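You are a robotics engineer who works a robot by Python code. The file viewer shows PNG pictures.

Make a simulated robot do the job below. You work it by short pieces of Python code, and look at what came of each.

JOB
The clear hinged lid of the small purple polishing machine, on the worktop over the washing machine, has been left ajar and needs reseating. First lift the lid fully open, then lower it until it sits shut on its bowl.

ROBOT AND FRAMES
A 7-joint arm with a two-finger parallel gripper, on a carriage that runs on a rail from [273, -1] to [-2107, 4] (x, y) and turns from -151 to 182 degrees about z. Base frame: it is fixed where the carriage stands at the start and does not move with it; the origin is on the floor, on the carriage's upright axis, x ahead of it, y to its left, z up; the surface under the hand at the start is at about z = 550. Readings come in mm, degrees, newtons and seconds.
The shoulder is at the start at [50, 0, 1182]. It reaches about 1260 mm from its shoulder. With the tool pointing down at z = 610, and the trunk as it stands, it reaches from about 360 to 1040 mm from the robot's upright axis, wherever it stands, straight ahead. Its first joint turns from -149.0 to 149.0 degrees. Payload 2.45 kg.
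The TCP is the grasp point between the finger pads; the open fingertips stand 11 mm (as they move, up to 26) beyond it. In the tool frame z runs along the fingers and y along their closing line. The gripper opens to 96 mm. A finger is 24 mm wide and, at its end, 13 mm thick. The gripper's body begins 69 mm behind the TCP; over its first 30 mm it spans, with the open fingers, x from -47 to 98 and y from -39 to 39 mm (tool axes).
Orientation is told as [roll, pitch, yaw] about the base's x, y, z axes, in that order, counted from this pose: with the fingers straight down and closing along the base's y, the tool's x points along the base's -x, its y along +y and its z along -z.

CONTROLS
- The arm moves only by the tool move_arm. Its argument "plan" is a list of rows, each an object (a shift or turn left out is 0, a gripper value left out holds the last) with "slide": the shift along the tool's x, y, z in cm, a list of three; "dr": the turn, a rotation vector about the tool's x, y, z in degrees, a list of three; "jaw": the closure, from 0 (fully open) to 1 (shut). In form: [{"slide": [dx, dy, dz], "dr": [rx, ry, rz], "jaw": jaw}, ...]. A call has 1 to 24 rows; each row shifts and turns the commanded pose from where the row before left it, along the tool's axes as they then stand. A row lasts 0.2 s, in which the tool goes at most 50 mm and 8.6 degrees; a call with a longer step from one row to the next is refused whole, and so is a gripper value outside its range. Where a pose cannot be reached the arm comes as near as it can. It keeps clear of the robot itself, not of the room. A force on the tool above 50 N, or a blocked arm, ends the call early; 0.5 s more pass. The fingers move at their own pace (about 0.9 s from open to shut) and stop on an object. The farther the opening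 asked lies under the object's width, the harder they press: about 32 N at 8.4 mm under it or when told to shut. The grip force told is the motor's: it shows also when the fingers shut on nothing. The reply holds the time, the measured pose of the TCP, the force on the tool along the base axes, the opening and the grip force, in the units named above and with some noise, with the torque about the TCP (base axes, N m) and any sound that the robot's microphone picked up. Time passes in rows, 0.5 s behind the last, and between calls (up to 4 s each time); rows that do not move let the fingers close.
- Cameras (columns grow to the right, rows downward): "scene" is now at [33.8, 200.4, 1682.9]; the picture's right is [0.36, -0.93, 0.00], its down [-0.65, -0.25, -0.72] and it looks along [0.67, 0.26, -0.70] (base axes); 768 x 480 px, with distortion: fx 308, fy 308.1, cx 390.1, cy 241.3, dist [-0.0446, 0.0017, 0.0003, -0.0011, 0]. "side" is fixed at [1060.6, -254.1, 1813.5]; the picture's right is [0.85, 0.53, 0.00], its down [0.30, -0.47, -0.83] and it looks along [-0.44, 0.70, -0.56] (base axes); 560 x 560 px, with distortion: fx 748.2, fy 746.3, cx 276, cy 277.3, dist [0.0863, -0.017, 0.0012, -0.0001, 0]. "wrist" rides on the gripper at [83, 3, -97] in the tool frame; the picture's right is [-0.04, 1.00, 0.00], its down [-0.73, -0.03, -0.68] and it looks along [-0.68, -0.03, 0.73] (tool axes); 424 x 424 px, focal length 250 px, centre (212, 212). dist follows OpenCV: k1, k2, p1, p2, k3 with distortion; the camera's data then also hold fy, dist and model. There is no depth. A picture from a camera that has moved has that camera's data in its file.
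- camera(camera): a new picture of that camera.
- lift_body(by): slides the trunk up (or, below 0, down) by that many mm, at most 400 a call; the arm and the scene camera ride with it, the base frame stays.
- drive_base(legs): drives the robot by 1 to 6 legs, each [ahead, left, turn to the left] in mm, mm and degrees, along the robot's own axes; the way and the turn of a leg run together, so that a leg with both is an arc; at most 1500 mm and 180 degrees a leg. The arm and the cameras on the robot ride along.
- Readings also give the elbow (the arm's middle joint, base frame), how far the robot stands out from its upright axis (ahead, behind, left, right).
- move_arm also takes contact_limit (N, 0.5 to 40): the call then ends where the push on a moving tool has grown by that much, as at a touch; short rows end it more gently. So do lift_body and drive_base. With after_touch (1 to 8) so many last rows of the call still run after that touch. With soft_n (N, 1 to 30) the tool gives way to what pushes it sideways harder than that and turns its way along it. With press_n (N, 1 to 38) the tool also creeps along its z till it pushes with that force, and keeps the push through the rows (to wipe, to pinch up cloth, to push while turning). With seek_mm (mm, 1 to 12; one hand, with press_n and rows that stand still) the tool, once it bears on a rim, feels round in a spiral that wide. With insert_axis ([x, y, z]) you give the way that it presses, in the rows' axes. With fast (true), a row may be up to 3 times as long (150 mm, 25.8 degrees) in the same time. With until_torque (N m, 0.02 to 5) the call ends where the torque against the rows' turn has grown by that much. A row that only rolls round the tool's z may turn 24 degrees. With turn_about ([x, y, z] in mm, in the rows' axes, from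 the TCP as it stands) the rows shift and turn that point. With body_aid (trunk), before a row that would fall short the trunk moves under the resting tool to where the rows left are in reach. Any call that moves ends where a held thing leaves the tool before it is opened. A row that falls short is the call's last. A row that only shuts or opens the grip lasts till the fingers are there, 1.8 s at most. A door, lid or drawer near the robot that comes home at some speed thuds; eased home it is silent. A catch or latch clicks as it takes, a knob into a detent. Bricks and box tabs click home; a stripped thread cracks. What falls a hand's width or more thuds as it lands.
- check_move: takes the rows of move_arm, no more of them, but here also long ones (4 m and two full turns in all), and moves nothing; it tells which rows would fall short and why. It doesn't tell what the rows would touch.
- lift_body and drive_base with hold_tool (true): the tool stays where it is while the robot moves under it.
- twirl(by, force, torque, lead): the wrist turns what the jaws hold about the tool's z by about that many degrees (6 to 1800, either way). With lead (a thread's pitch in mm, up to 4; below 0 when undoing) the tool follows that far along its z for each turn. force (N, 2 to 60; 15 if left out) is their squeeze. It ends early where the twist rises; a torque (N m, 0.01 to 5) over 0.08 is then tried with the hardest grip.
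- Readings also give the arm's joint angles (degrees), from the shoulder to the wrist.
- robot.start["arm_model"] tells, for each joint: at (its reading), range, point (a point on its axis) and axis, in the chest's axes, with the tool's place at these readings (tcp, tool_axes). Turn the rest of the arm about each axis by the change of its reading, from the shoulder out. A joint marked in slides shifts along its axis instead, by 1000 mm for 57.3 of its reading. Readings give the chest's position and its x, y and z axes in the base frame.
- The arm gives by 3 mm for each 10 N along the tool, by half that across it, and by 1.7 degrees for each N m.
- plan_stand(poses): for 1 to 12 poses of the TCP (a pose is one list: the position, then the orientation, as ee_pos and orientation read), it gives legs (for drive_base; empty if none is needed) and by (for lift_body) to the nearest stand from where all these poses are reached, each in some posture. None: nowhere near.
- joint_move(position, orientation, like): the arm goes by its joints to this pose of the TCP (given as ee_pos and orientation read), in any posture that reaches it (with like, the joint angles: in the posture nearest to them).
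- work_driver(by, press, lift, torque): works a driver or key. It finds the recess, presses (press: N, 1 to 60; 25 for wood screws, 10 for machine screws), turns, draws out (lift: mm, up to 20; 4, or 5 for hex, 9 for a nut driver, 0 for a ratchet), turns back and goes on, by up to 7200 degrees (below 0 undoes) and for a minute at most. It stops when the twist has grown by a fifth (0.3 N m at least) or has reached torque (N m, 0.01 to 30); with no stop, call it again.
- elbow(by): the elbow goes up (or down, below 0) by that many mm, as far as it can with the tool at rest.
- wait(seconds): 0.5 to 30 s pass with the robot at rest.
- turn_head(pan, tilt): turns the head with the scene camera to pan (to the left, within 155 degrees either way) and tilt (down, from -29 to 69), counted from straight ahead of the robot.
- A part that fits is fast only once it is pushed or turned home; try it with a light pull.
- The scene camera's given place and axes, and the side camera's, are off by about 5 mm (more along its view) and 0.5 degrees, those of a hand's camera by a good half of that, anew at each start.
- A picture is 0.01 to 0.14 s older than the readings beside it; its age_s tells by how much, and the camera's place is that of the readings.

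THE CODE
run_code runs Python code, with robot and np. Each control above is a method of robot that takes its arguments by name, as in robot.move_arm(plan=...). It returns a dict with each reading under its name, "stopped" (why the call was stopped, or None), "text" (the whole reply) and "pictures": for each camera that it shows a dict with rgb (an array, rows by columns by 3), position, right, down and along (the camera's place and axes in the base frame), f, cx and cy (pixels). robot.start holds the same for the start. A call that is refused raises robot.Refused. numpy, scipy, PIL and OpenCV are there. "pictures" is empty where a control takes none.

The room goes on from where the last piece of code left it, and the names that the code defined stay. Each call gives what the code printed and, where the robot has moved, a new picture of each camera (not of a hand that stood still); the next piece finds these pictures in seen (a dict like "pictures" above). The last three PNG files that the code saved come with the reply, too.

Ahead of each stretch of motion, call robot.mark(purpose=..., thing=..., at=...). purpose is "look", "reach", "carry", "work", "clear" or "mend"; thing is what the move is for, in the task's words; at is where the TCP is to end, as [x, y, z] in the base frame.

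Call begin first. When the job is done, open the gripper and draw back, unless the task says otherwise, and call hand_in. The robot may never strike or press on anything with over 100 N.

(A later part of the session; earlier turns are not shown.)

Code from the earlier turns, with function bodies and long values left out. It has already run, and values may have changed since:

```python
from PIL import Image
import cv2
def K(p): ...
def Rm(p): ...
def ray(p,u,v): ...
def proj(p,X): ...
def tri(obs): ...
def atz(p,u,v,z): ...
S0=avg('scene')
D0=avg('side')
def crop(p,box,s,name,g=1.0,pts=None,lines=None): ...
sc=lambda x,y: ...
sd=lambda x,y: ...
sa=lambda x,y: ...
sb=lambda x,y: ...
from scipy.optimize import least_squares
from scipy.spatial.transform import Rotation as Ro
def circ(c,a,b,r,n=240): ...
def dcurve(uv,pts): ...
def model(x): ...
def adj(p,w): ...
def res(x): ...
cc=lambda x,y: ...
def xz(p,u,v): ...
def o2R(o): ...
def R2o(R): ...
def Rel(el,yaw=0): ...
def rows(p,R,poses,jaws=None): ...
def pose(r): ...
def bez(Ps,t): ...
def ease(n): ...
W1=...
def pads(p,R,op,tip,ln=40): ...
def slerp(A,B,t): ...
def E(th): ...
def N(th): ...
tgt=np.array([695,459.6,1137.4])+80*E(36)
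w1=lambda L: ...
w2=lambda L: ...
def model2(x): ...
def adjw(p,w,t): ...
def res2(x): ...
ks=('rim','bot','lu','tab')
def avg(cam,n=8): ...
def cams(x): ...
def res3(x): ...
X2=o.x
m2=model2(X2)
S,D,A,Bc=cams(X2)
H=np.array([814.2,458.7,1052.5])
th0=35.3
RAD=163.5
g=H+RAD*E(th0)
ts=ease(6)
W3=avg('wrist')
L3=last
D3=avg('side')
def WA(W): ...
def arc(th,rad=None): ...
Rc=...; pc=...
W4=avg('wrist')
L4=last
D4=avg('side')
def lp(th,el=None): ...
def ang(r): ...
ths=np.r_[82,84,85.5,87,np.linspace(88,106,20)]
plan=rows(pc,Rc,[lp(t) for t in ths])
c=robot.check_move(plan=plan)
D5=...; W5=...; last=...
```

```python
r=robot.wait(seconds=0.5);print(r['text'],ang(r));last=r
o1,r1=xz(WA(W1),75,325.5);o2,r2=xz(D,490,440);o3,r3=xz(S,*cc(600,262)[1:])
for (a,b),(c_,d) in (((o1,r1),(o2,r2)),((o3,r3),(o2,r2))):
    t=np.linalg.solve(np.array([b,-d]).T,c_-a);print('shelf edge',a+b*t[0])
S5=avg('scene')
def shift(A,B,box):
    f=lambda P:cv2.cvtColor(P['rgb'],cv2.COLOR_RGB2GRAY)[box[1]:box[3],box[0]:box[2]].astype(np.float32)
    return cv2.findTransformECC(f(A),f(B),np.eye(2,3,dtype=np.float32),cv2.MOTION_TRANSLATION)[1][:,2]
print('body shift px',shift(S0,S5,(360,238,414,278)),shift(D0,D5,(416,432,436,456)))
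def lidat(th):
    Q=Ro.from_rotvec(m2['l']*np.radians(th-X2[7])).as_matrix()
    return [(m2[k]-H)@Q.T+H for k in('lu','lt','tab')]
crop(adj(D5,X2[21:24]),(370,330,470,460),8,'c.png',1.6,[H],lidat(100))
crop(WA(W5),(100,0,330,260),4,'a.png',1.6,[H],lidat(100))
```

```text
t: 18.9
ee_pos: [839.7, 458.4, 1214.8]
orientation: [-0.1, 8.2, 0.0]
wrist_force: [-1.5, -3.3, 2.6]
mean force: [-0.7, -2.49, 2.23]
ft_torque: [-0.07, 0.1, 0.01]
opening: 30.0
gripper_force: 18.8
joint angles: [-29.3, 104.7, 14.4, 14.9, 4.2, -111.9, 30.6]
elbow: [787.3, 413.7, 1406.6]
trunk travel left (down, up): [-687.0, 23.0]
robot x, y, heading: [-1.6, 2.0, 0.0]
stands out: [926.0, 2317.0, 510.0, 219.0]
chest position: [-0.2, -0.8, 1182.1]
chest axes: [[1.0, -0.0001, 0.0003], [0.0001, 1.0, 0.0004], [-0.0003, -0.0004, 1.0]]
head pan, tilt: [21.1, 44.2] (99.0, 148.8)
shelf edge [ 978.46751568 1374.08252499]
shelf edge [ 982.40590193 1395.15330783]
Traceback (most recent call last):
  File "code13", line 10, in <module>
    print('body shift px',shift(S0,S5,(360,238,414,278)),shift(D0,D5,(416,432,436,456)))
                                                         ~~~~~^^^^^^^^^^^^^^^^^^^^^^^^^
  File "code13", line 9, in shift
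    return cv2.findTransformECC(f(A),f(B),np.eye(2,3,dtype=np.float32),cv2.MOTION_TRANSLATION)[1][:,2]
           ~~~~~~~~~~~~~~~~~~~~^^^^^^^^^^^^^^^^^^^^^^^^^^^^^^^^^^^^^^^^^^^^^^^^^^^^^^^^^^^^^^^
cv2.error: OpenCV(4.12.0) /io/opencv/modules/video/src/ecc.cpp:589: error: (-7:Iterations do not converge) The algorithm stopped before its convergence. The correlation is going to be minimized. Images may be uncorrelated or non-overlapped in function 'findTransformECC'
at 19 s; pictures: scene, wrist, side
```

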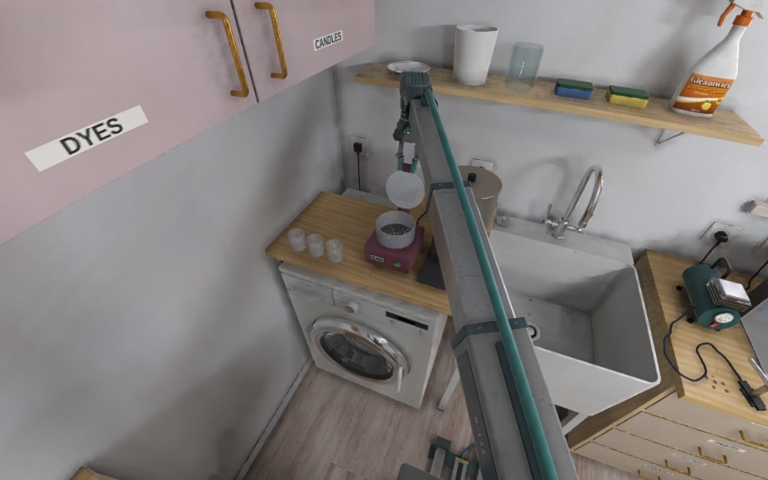

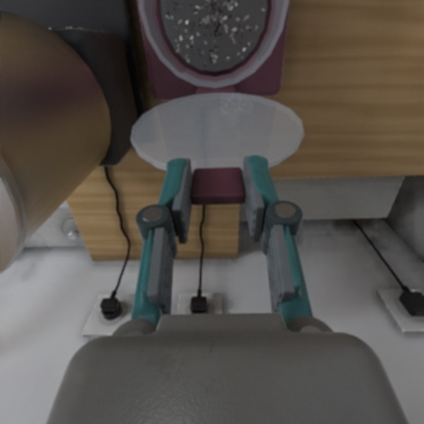

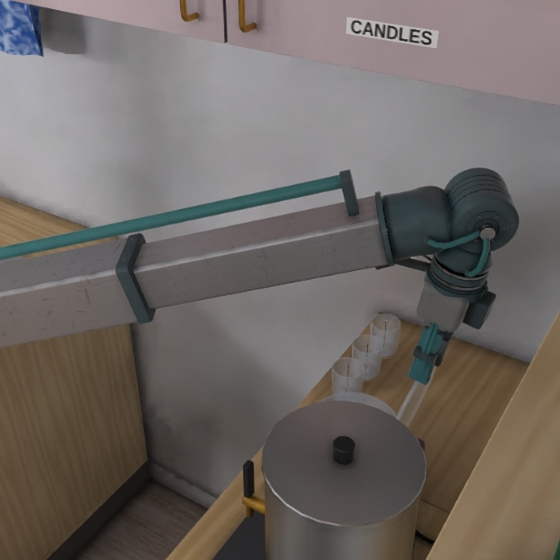

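```python
ths=99+np.arange(1,21)*.4
plan=rows(*lp(99),[lp(t) for t in ths])
robot.mark(purpose='work',thing='lid of the polishing machine',at=lp(102)[0].tolist())
last=robot.move_arm(plan=plan,contact_limit=5.5);print(last['text'],ang(last))
W6=avg('wrist');D6=avg('side');S6=avg('scene');L6=last
print('body shift px',shift(S0,S6,(360,238,414,278)))
def lidat(th):
    Q=Ro.from_rotvec(m2['l']*np.radians(th-X2[7])).as_matrix()
    return [(m2[k]-H)@Q.T+H for k in('lu','lt','tab')]
crop(adj(D6,X2[21:24]),(370,330,470,460),8,'c.png',1.6,[H],lidat(100))
crop(WA(W6),(100,0,330,260),4,'a.png',1.6,[H],lidat(100)+[m2['rim']])
```

```text
t: 20.4
ee_pos: [839.8, 458.4, 1214.8]
orientation: [-0.2, 8.5, -0.1]
wrist_force: [-3.4, -1.4, 1.9]
ft_torque: [-0.09, 0.11, -0.03]
opening: 30.0
gripper_force: 18.8
joint angles: [-29.2, 104.7, 14.4, 14.9, 4.3, -112.1, 30.6]
elbow: [784.8, 411.8, 1402.3]
joints allow a turn about the tool's z of: [140.0, -200.0]
trunk travel left (down, up): [-687.0, 23.0]
robot x, y, heading: [-1.6, 2.0, 0.0]
stands out: [926.0, 2317.0, 510.0, 219.0]
chest position: [-0.4, -0.6, 1182.2]
chest axes: [[1.0, 0.0, 0.0005], [0.0, 1.0, 0.0002], [-0.0005, -0.0002, 1.0]]
head pan, tilt: [21.1, 44.2]
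stopped in row 5: the force on the tool changed by as much as was asked; the commanded pose now lies on the row's line, as far along as the tool got (99.0, 148.8)
body shift px [-0.02526968 -0.65735286]
at 20 s; pictures: scene, wrist, side, c.png, a.png
```

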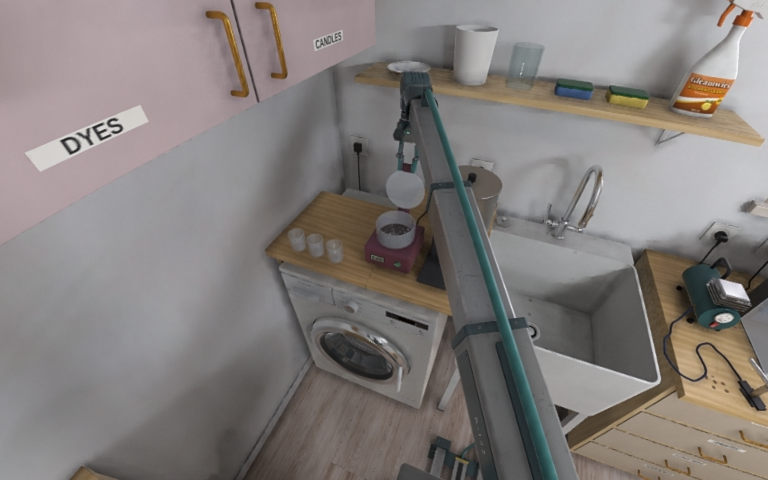

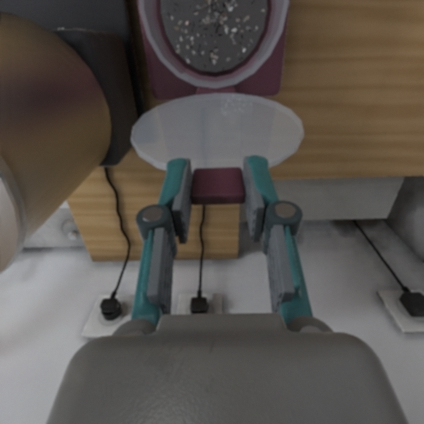

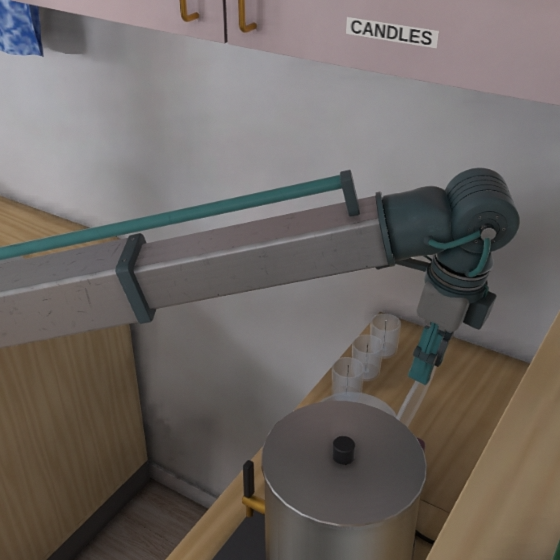

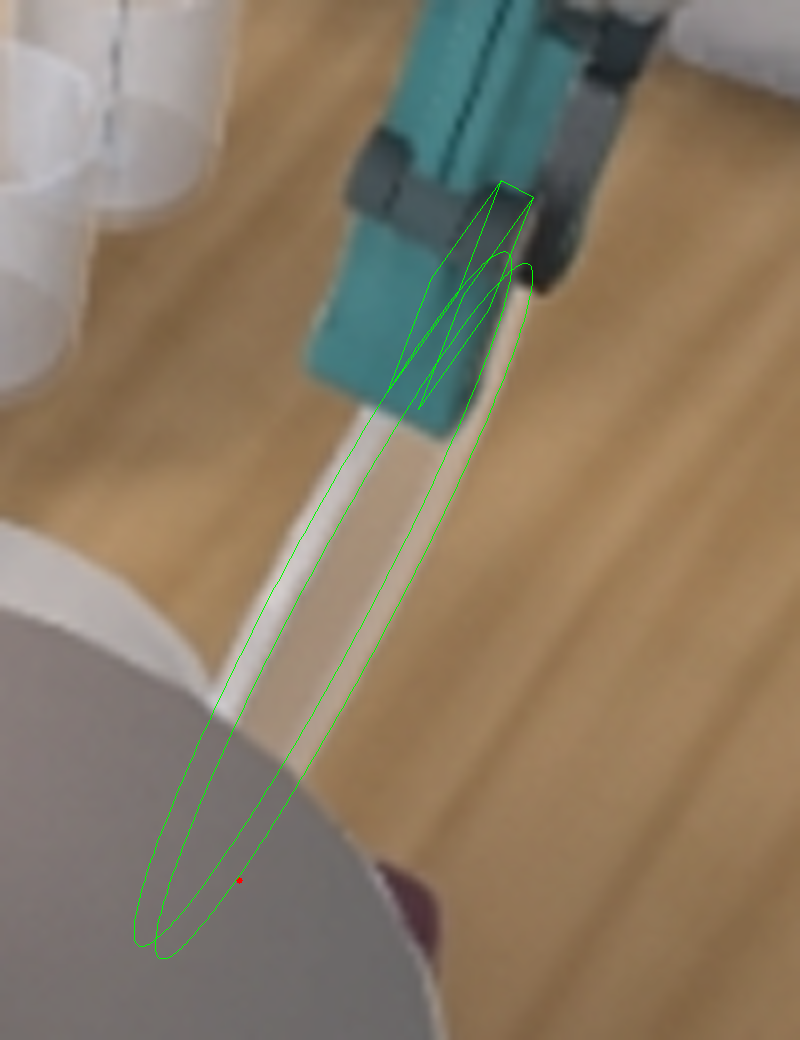

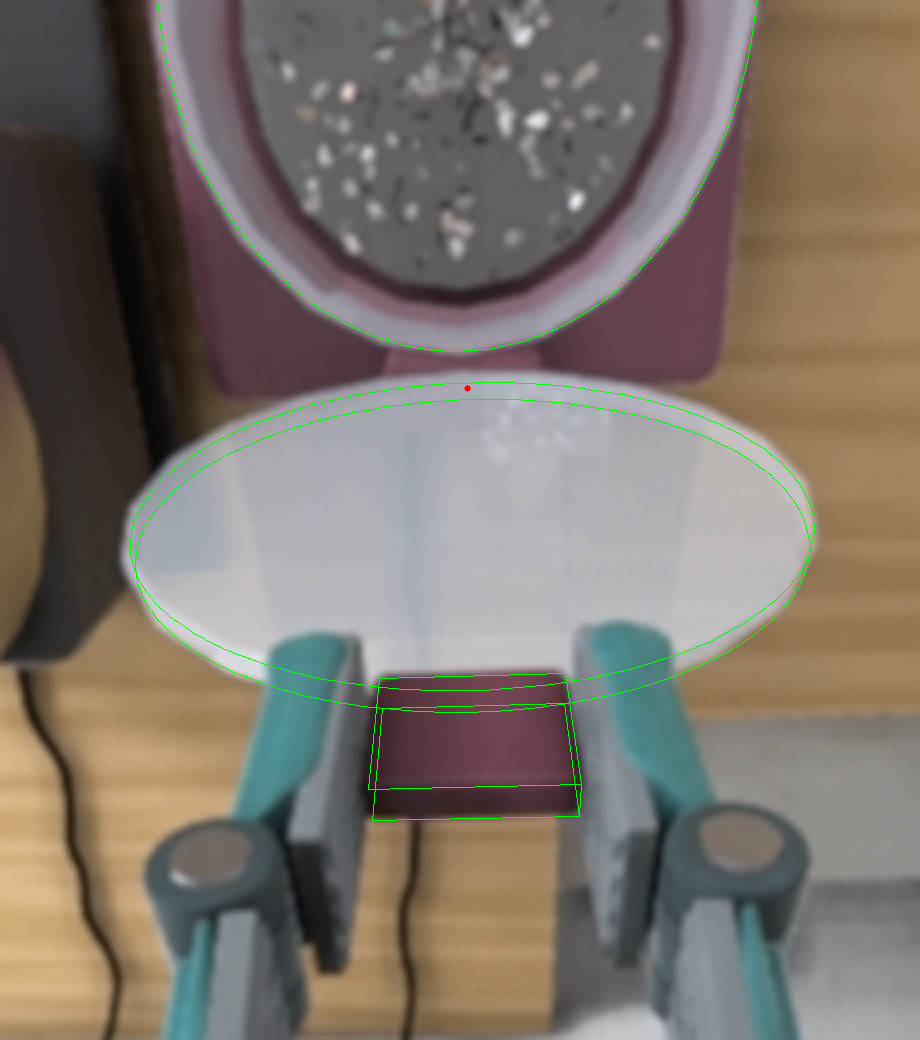

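```python
ths=np.r_[np.linspace(99.1,7,16)[1:],4.5,3,2,1.2,.5,-.1,-.7,-1.3,-1.9]
plan=rows(*lp(99.1),[lp(t) for t in ths]);c=robot.check_move(plan=plan);print(len(plan),c['text'])
if 'would fall short' not in c['text']:
    robot.mark(purpose='work',thing='lid of the polishing machine',at=lp(0)[0].tolist())
    last=robot.move_arm(plan=plan,contact_limit=7);print(last['text'],ang(last))
    W7=avg('wrist');D7=avg('side');S7=avg('scene');L7=last
    crop(WA(W7),(90,0,340,240),4,'a.png',1.8)
    crop(WA(W7),(90,0,340,240),4,'b.png',1.8,[H],lidat(0)+[m2['rim']])
    crop(S7,(355,190,435,280),10,'c.png',1.6)
```

```text
24 every row is in reach
t: 33.3
ee_pos: [653.4, 458.3, 1053.4]
orientation: [-176.1, -88.7, 176.1]
wrist_force: [1.8, -3.0, 0.3]
ft_torque: [-0.01, -0.07, 0.13]
opening: 30.0
gripper_force: 19.1
joint angles: [-50.0, 77.4, 4.2, 4.7, -101.9, -51.5, 107.1]
elbow: [374.3, 385.2, 1067.9]
joints allow a turn about the tool's z of: [60.0, -280.0]
trunk travel left (down, up): [-687.0, 23.0]
robot x, y, heading: [-1.6, 2.0, 0.0]
stands out: [679.0, 2317.0, 505.0, 218.0]
chest position: [0.3, -0.6, 1182.1]
chest axes: [[1.0, -0.0001, -0.0002], [0.0001, 1.0, 0.0002], [0.0002, -0.0002, 1.0]]
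head pan, tilt: [21.1, 44.2]
stopped in row 24: the force on the tool changed by as much as was asked; the commanded pose now lies on the row's line, as far along as the tool got (0.5, 145.3)
at 33 s; pictures: scene, wrist, side, a.png, b.png, c.png
```

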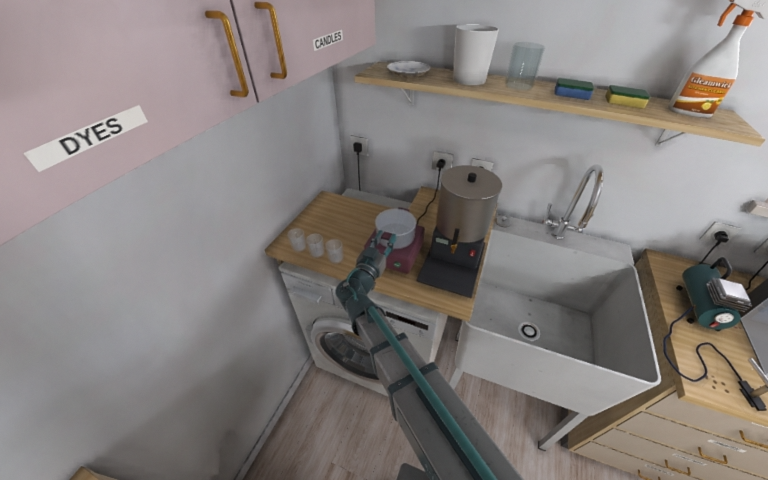

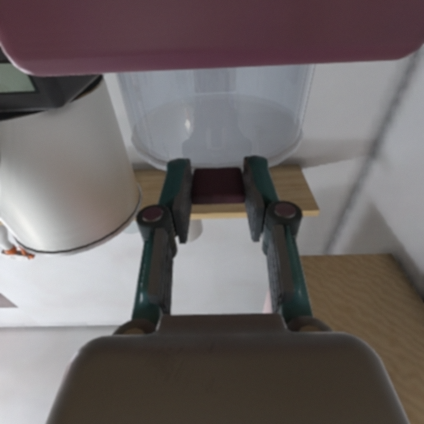

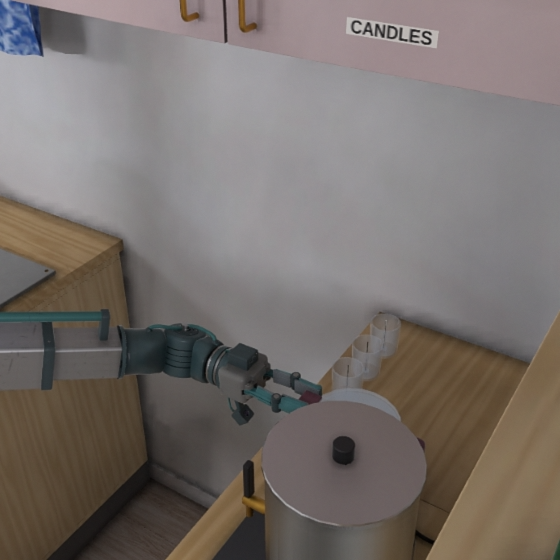

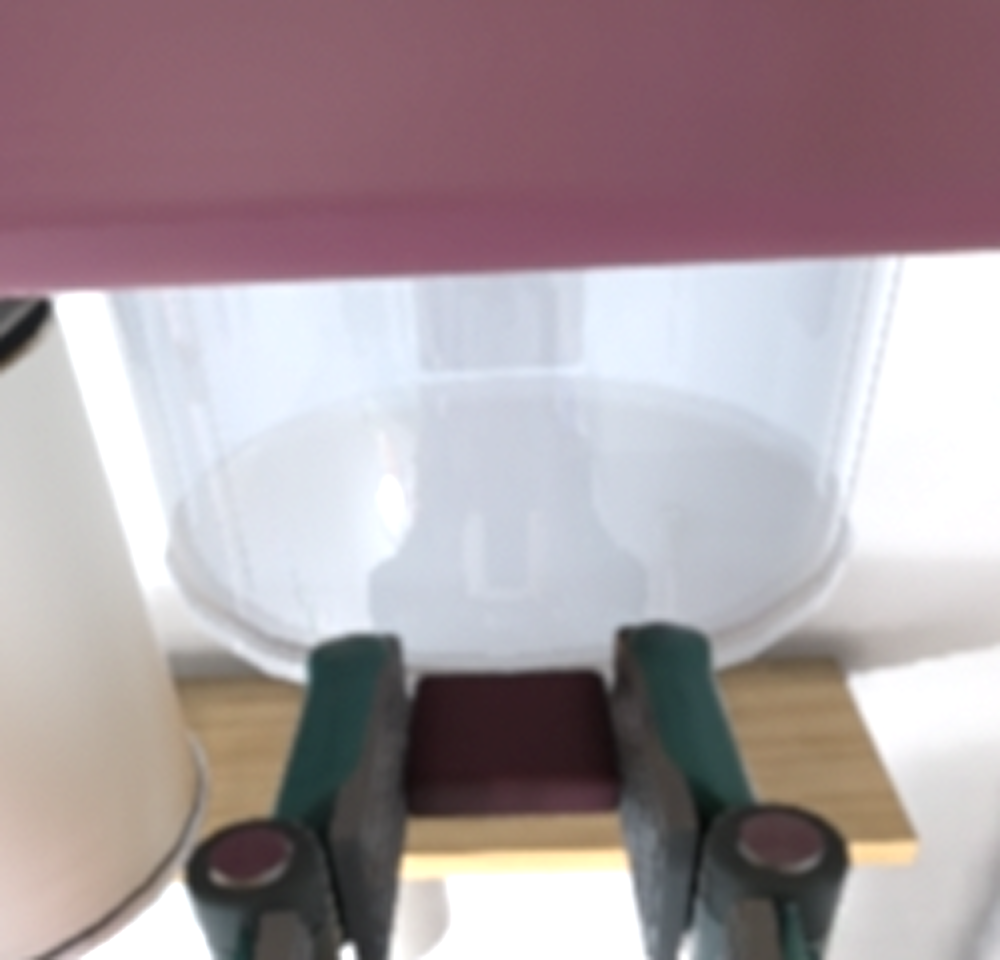

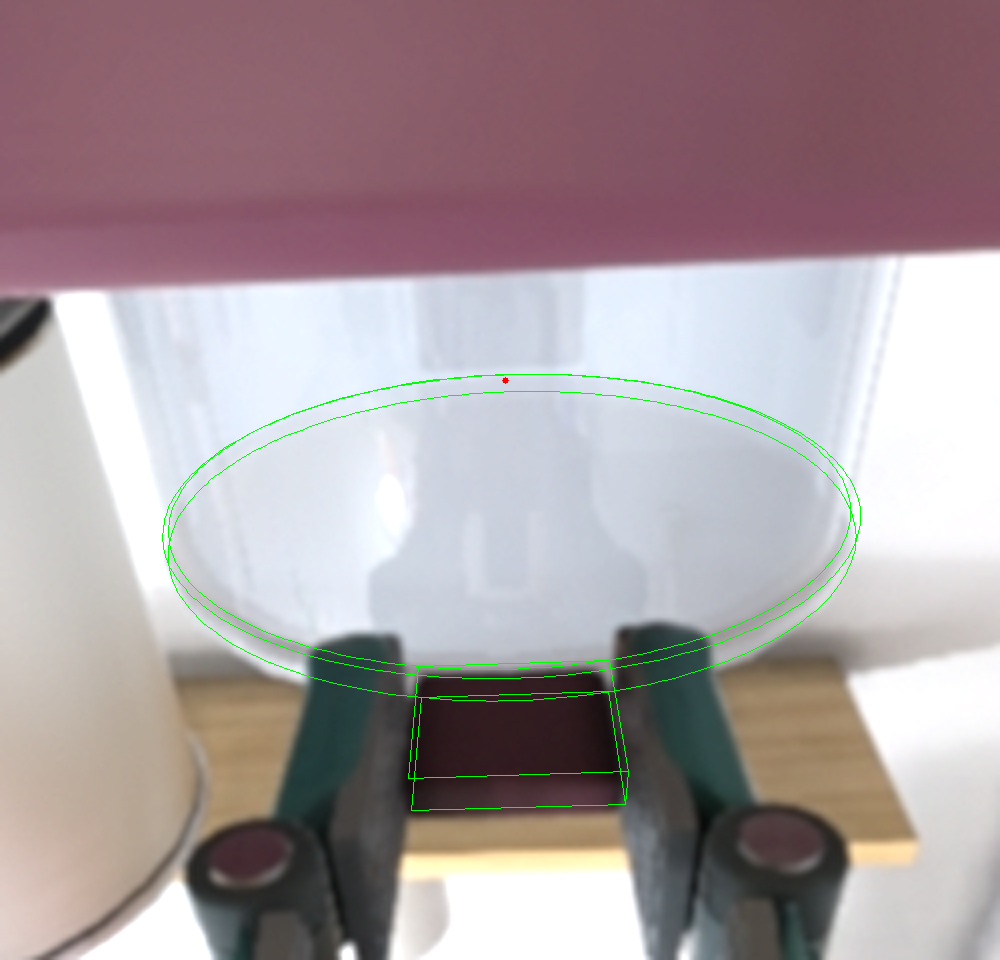

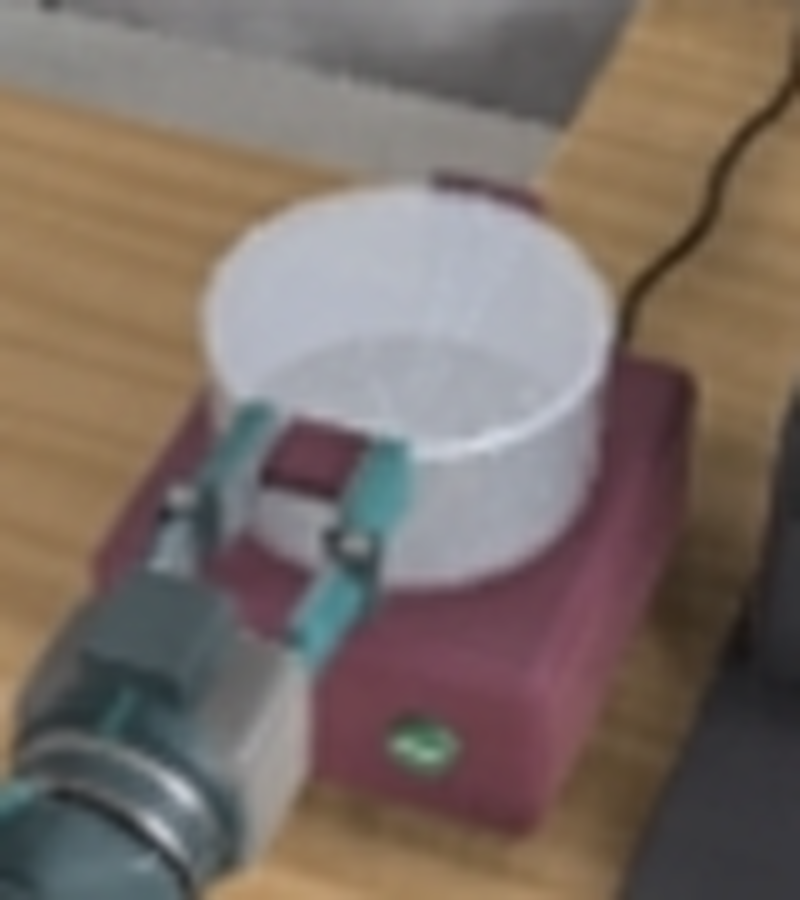

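```python
pv=np.array([(pose(L)[0]+pose(L)[1][:,2]*15.5)[[0,2]] for L in (L3,L4,L6,L7)])
o=least_squares(lambda x:np.linalg.norm(pv-x[:2],axis=1)-x[2],[814,1052,148]);print(o.x,o.fun)
print(np.degrees(np.arctan2(pv[:,1]-o.x[1],o.x[0]-pv[:,0])))
def enh(p,box,s,name):
    a=p['rgb'][box[1]:box[3],box[0]:box[2]].astype(np.float32);a=cv2.resize(a,None,fx=s,fy=s,interpolation=cv2.INTER_CUBIC)
    lo,hi=np.percentile(a,(25,99.5));Image.fromarray(np.clip((a-lo)/(hi-lo)*255,0,255).astype(np.uint8)).save(name)
W7=avg('wrist',20)
enh(W7,(118,105,198,180),12,'a.png');enh(W7,(240,100,320,175),12,'b.png')
crop(adj(D7,X2[21:24]),(280,370,420,440),7,'c.png',1.6,None,lidat(0))
```

```text
[ 813.88407948 1056.58229649  144.95479137] [-0.14220681  0.20817475 -0.12687214  0.0609042 ]
[33.50542701 79.76535383 99.38822628 -1.11878134]
at 33 s; pictures: a.png, b.png, c.png
```

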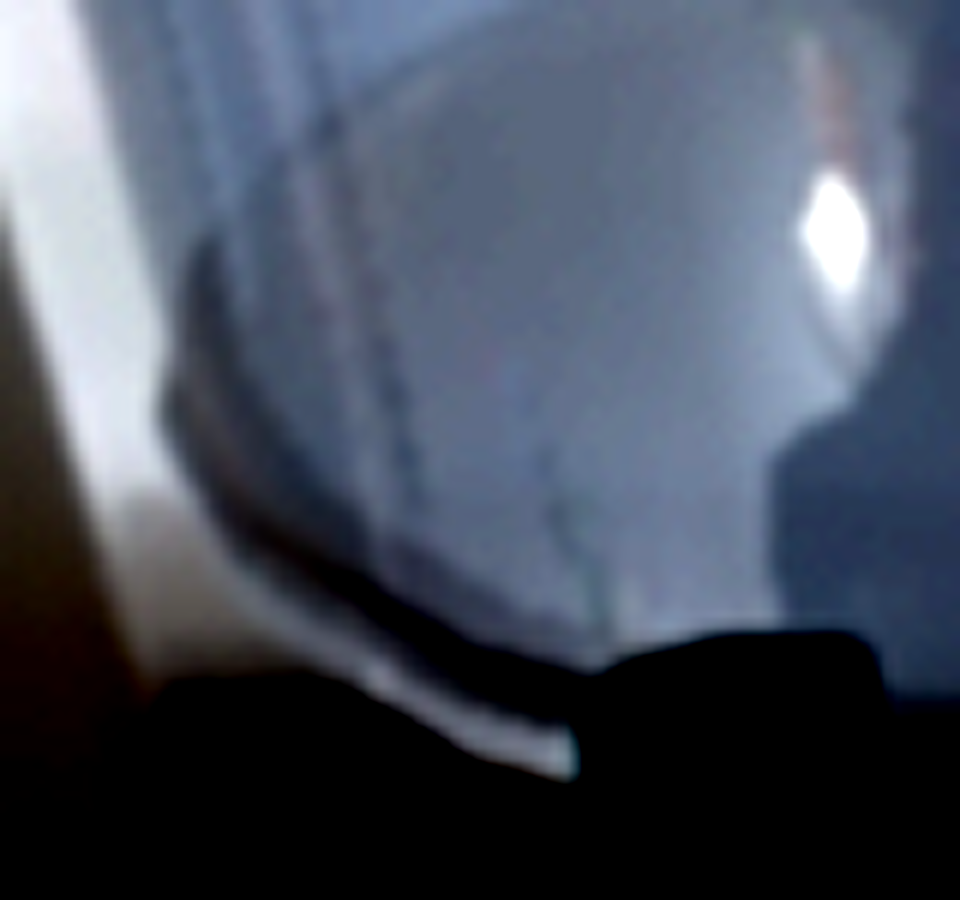

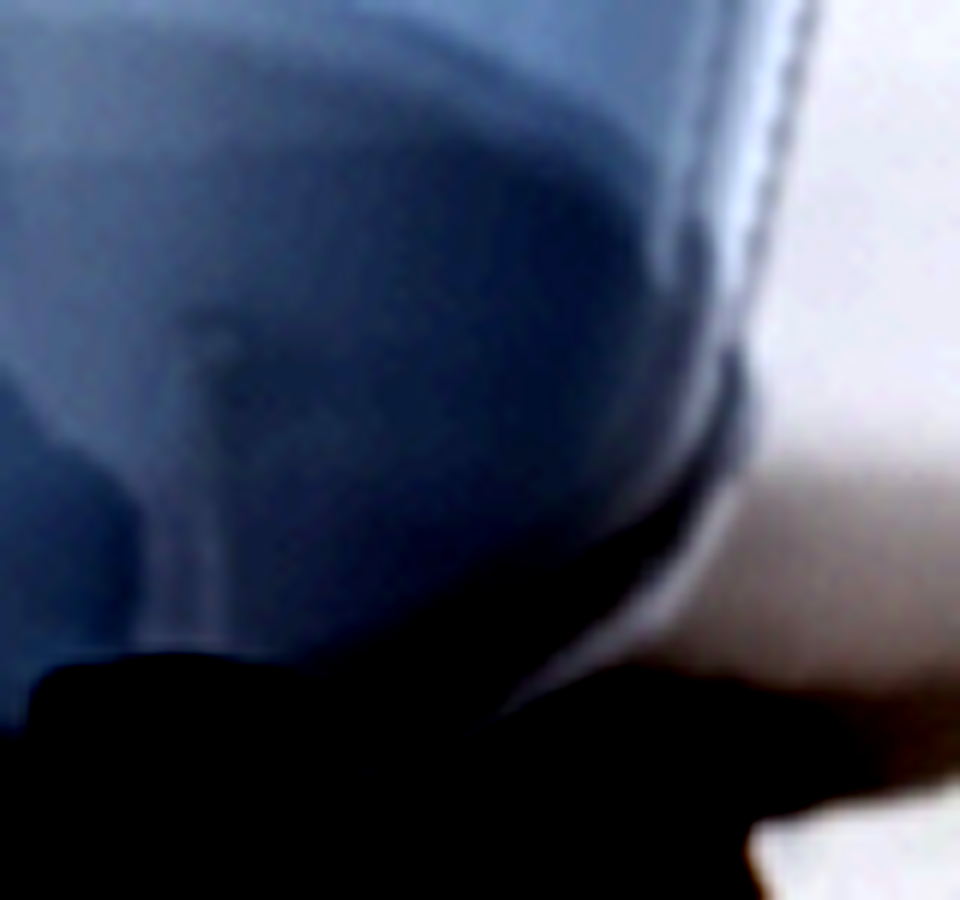

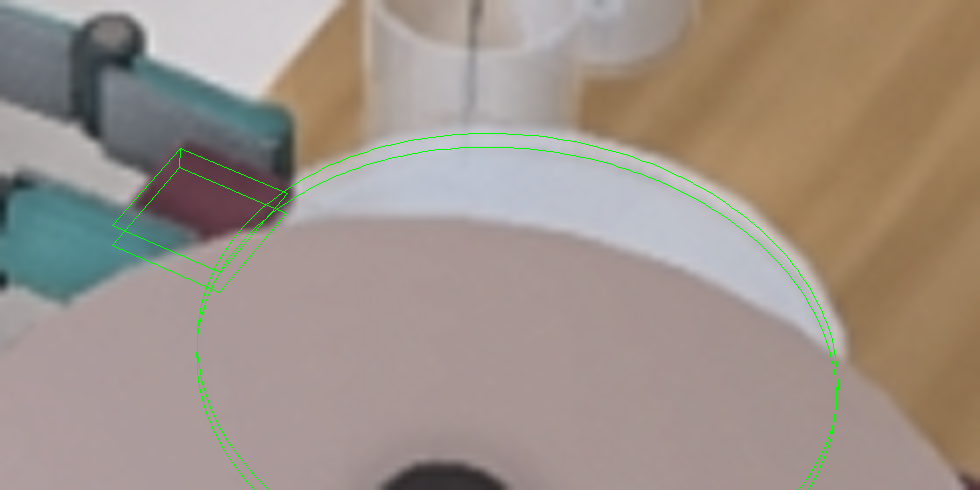

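```python
p,R=pose(last);end=np.array([545,458.5,1130.])
B=[p,p+[-50,0,0],end+[15,0,-40],end];ts=ease(8)
plan=[{'jaw':.5}]+rows(p,R,[(bez(B,t),slerp(R,Rel(10),t)) for t in ts],[.5*(1-min(1,1.5*t)) for t in ts])
robot.mark(purpose='clear',thing='lid of the polishing machine',at=end.tolist())
last=robot.move_arm(plan=plan);print(last['text'])
W8=avg('wrist');D8=avg('side');S8=avg('scene')
crop(W8,(110,0,320,120),5,'a.png',1.3)
crop(S8,(280,160,510,320),4,'b.png',1.5)
crop(adj(D8,X2[21:24]),(280,370,420,440),7,'c.png',1.6,None,lidat(0))
```

```text
t: 35.8
ee_pos: [543.4, 460.0, 1128.6]
orientation: [-1.2, -80.0, 1.2]
wrist_force: [0.3, -0.4, 0.2]
ft_torque: [0.0, 0.03, 0.02]
opening: 95.8
gripper_force: 0.0
joint angles: [-58.7, 88.3, 2.0, 2.4, -79.3, -58.9, 85.6]
elbow: [277.7, 374.0, 1169.7]
joints allow a turn about the tool's z of: [80.0, -250.0]
trunk travel left (down, up): [-687.0, 23.0]
robot x, y, heading: [-1.6, 2.0, 0.0]
stands out: [555.0, 2317.0, 528.0, 219.0]
chest position: [0.1, -0.4, 1182.1]
chest axes: [[1.0, 0.0, 0.0], [0.0, 1.0, 0.0], [0.0, 0.0, 1.0]]
head pan, tilt: [21.1, 44.2]
at 36 s; pictures: scene, wrist, side, a.png, b.png, c.png
```

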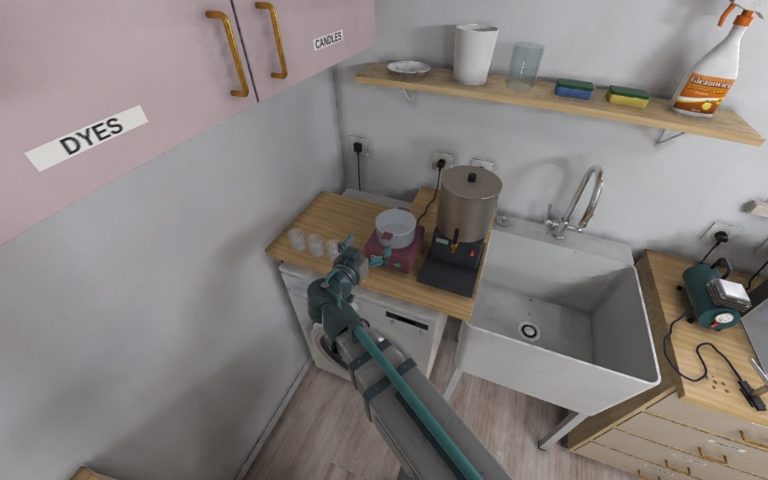

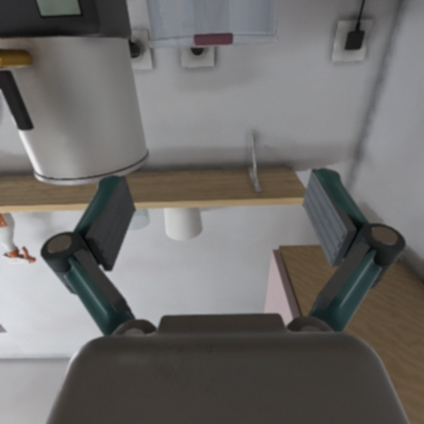

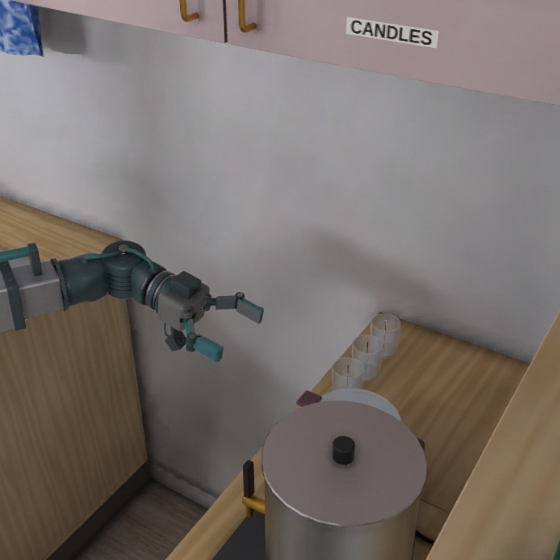

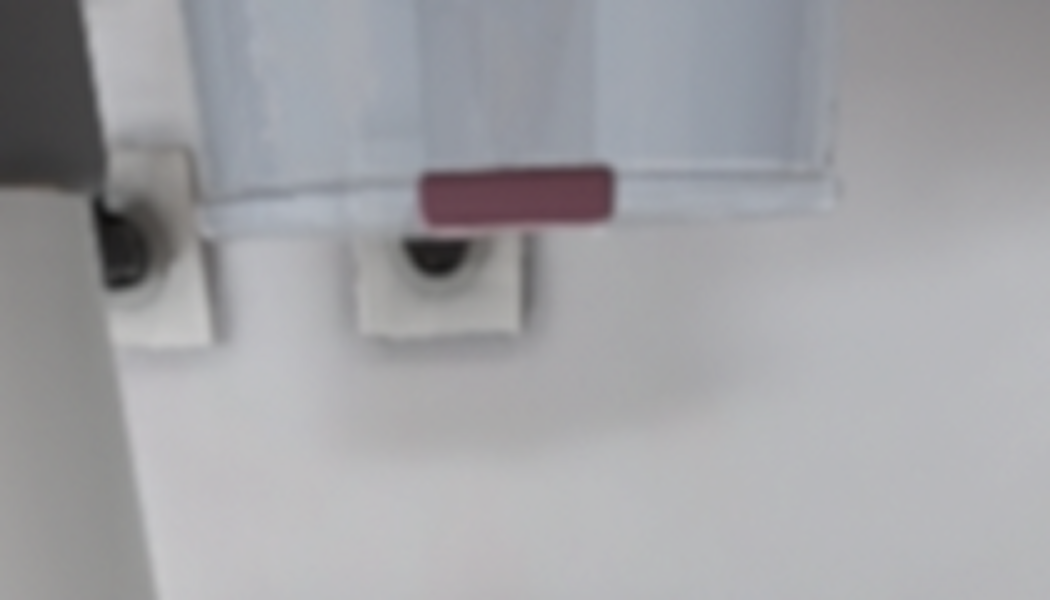

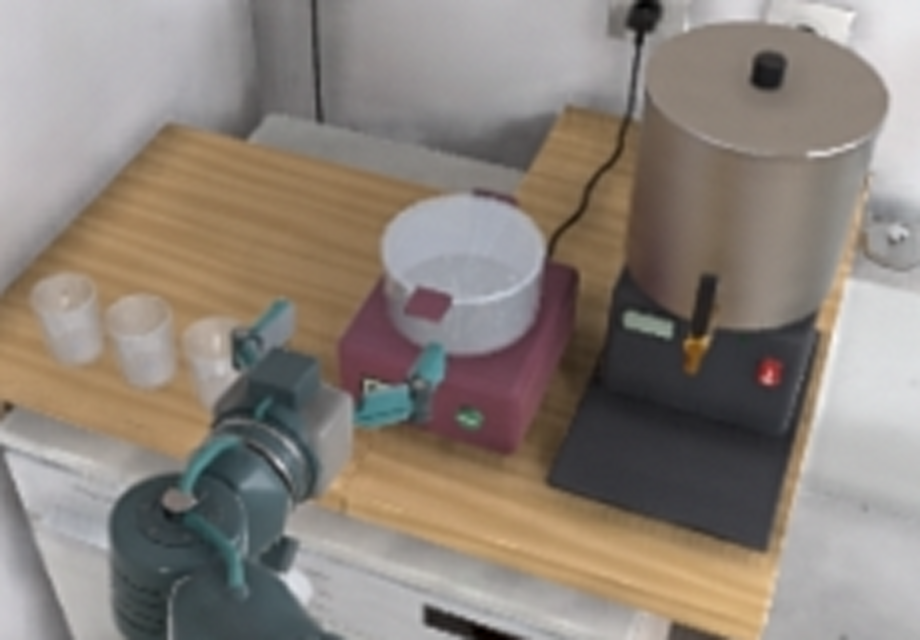

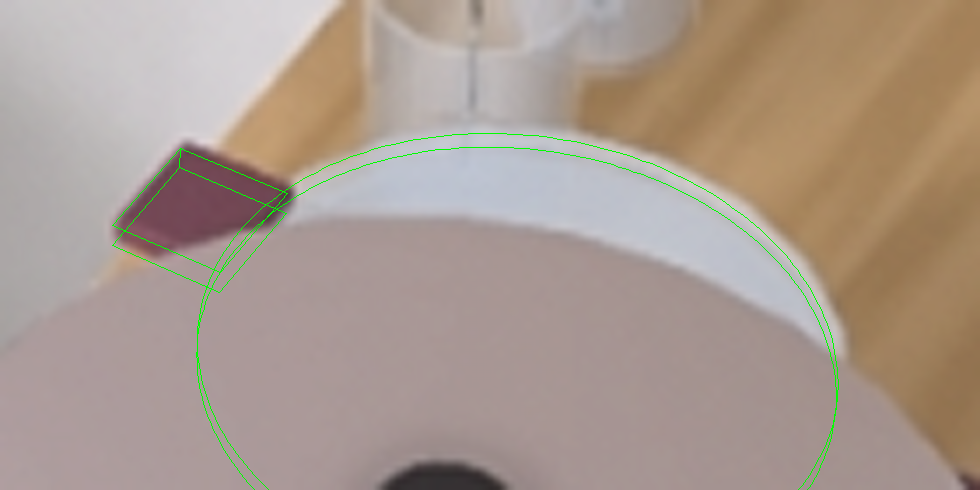

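Request:
hand_in()

```text
Handed in.
```

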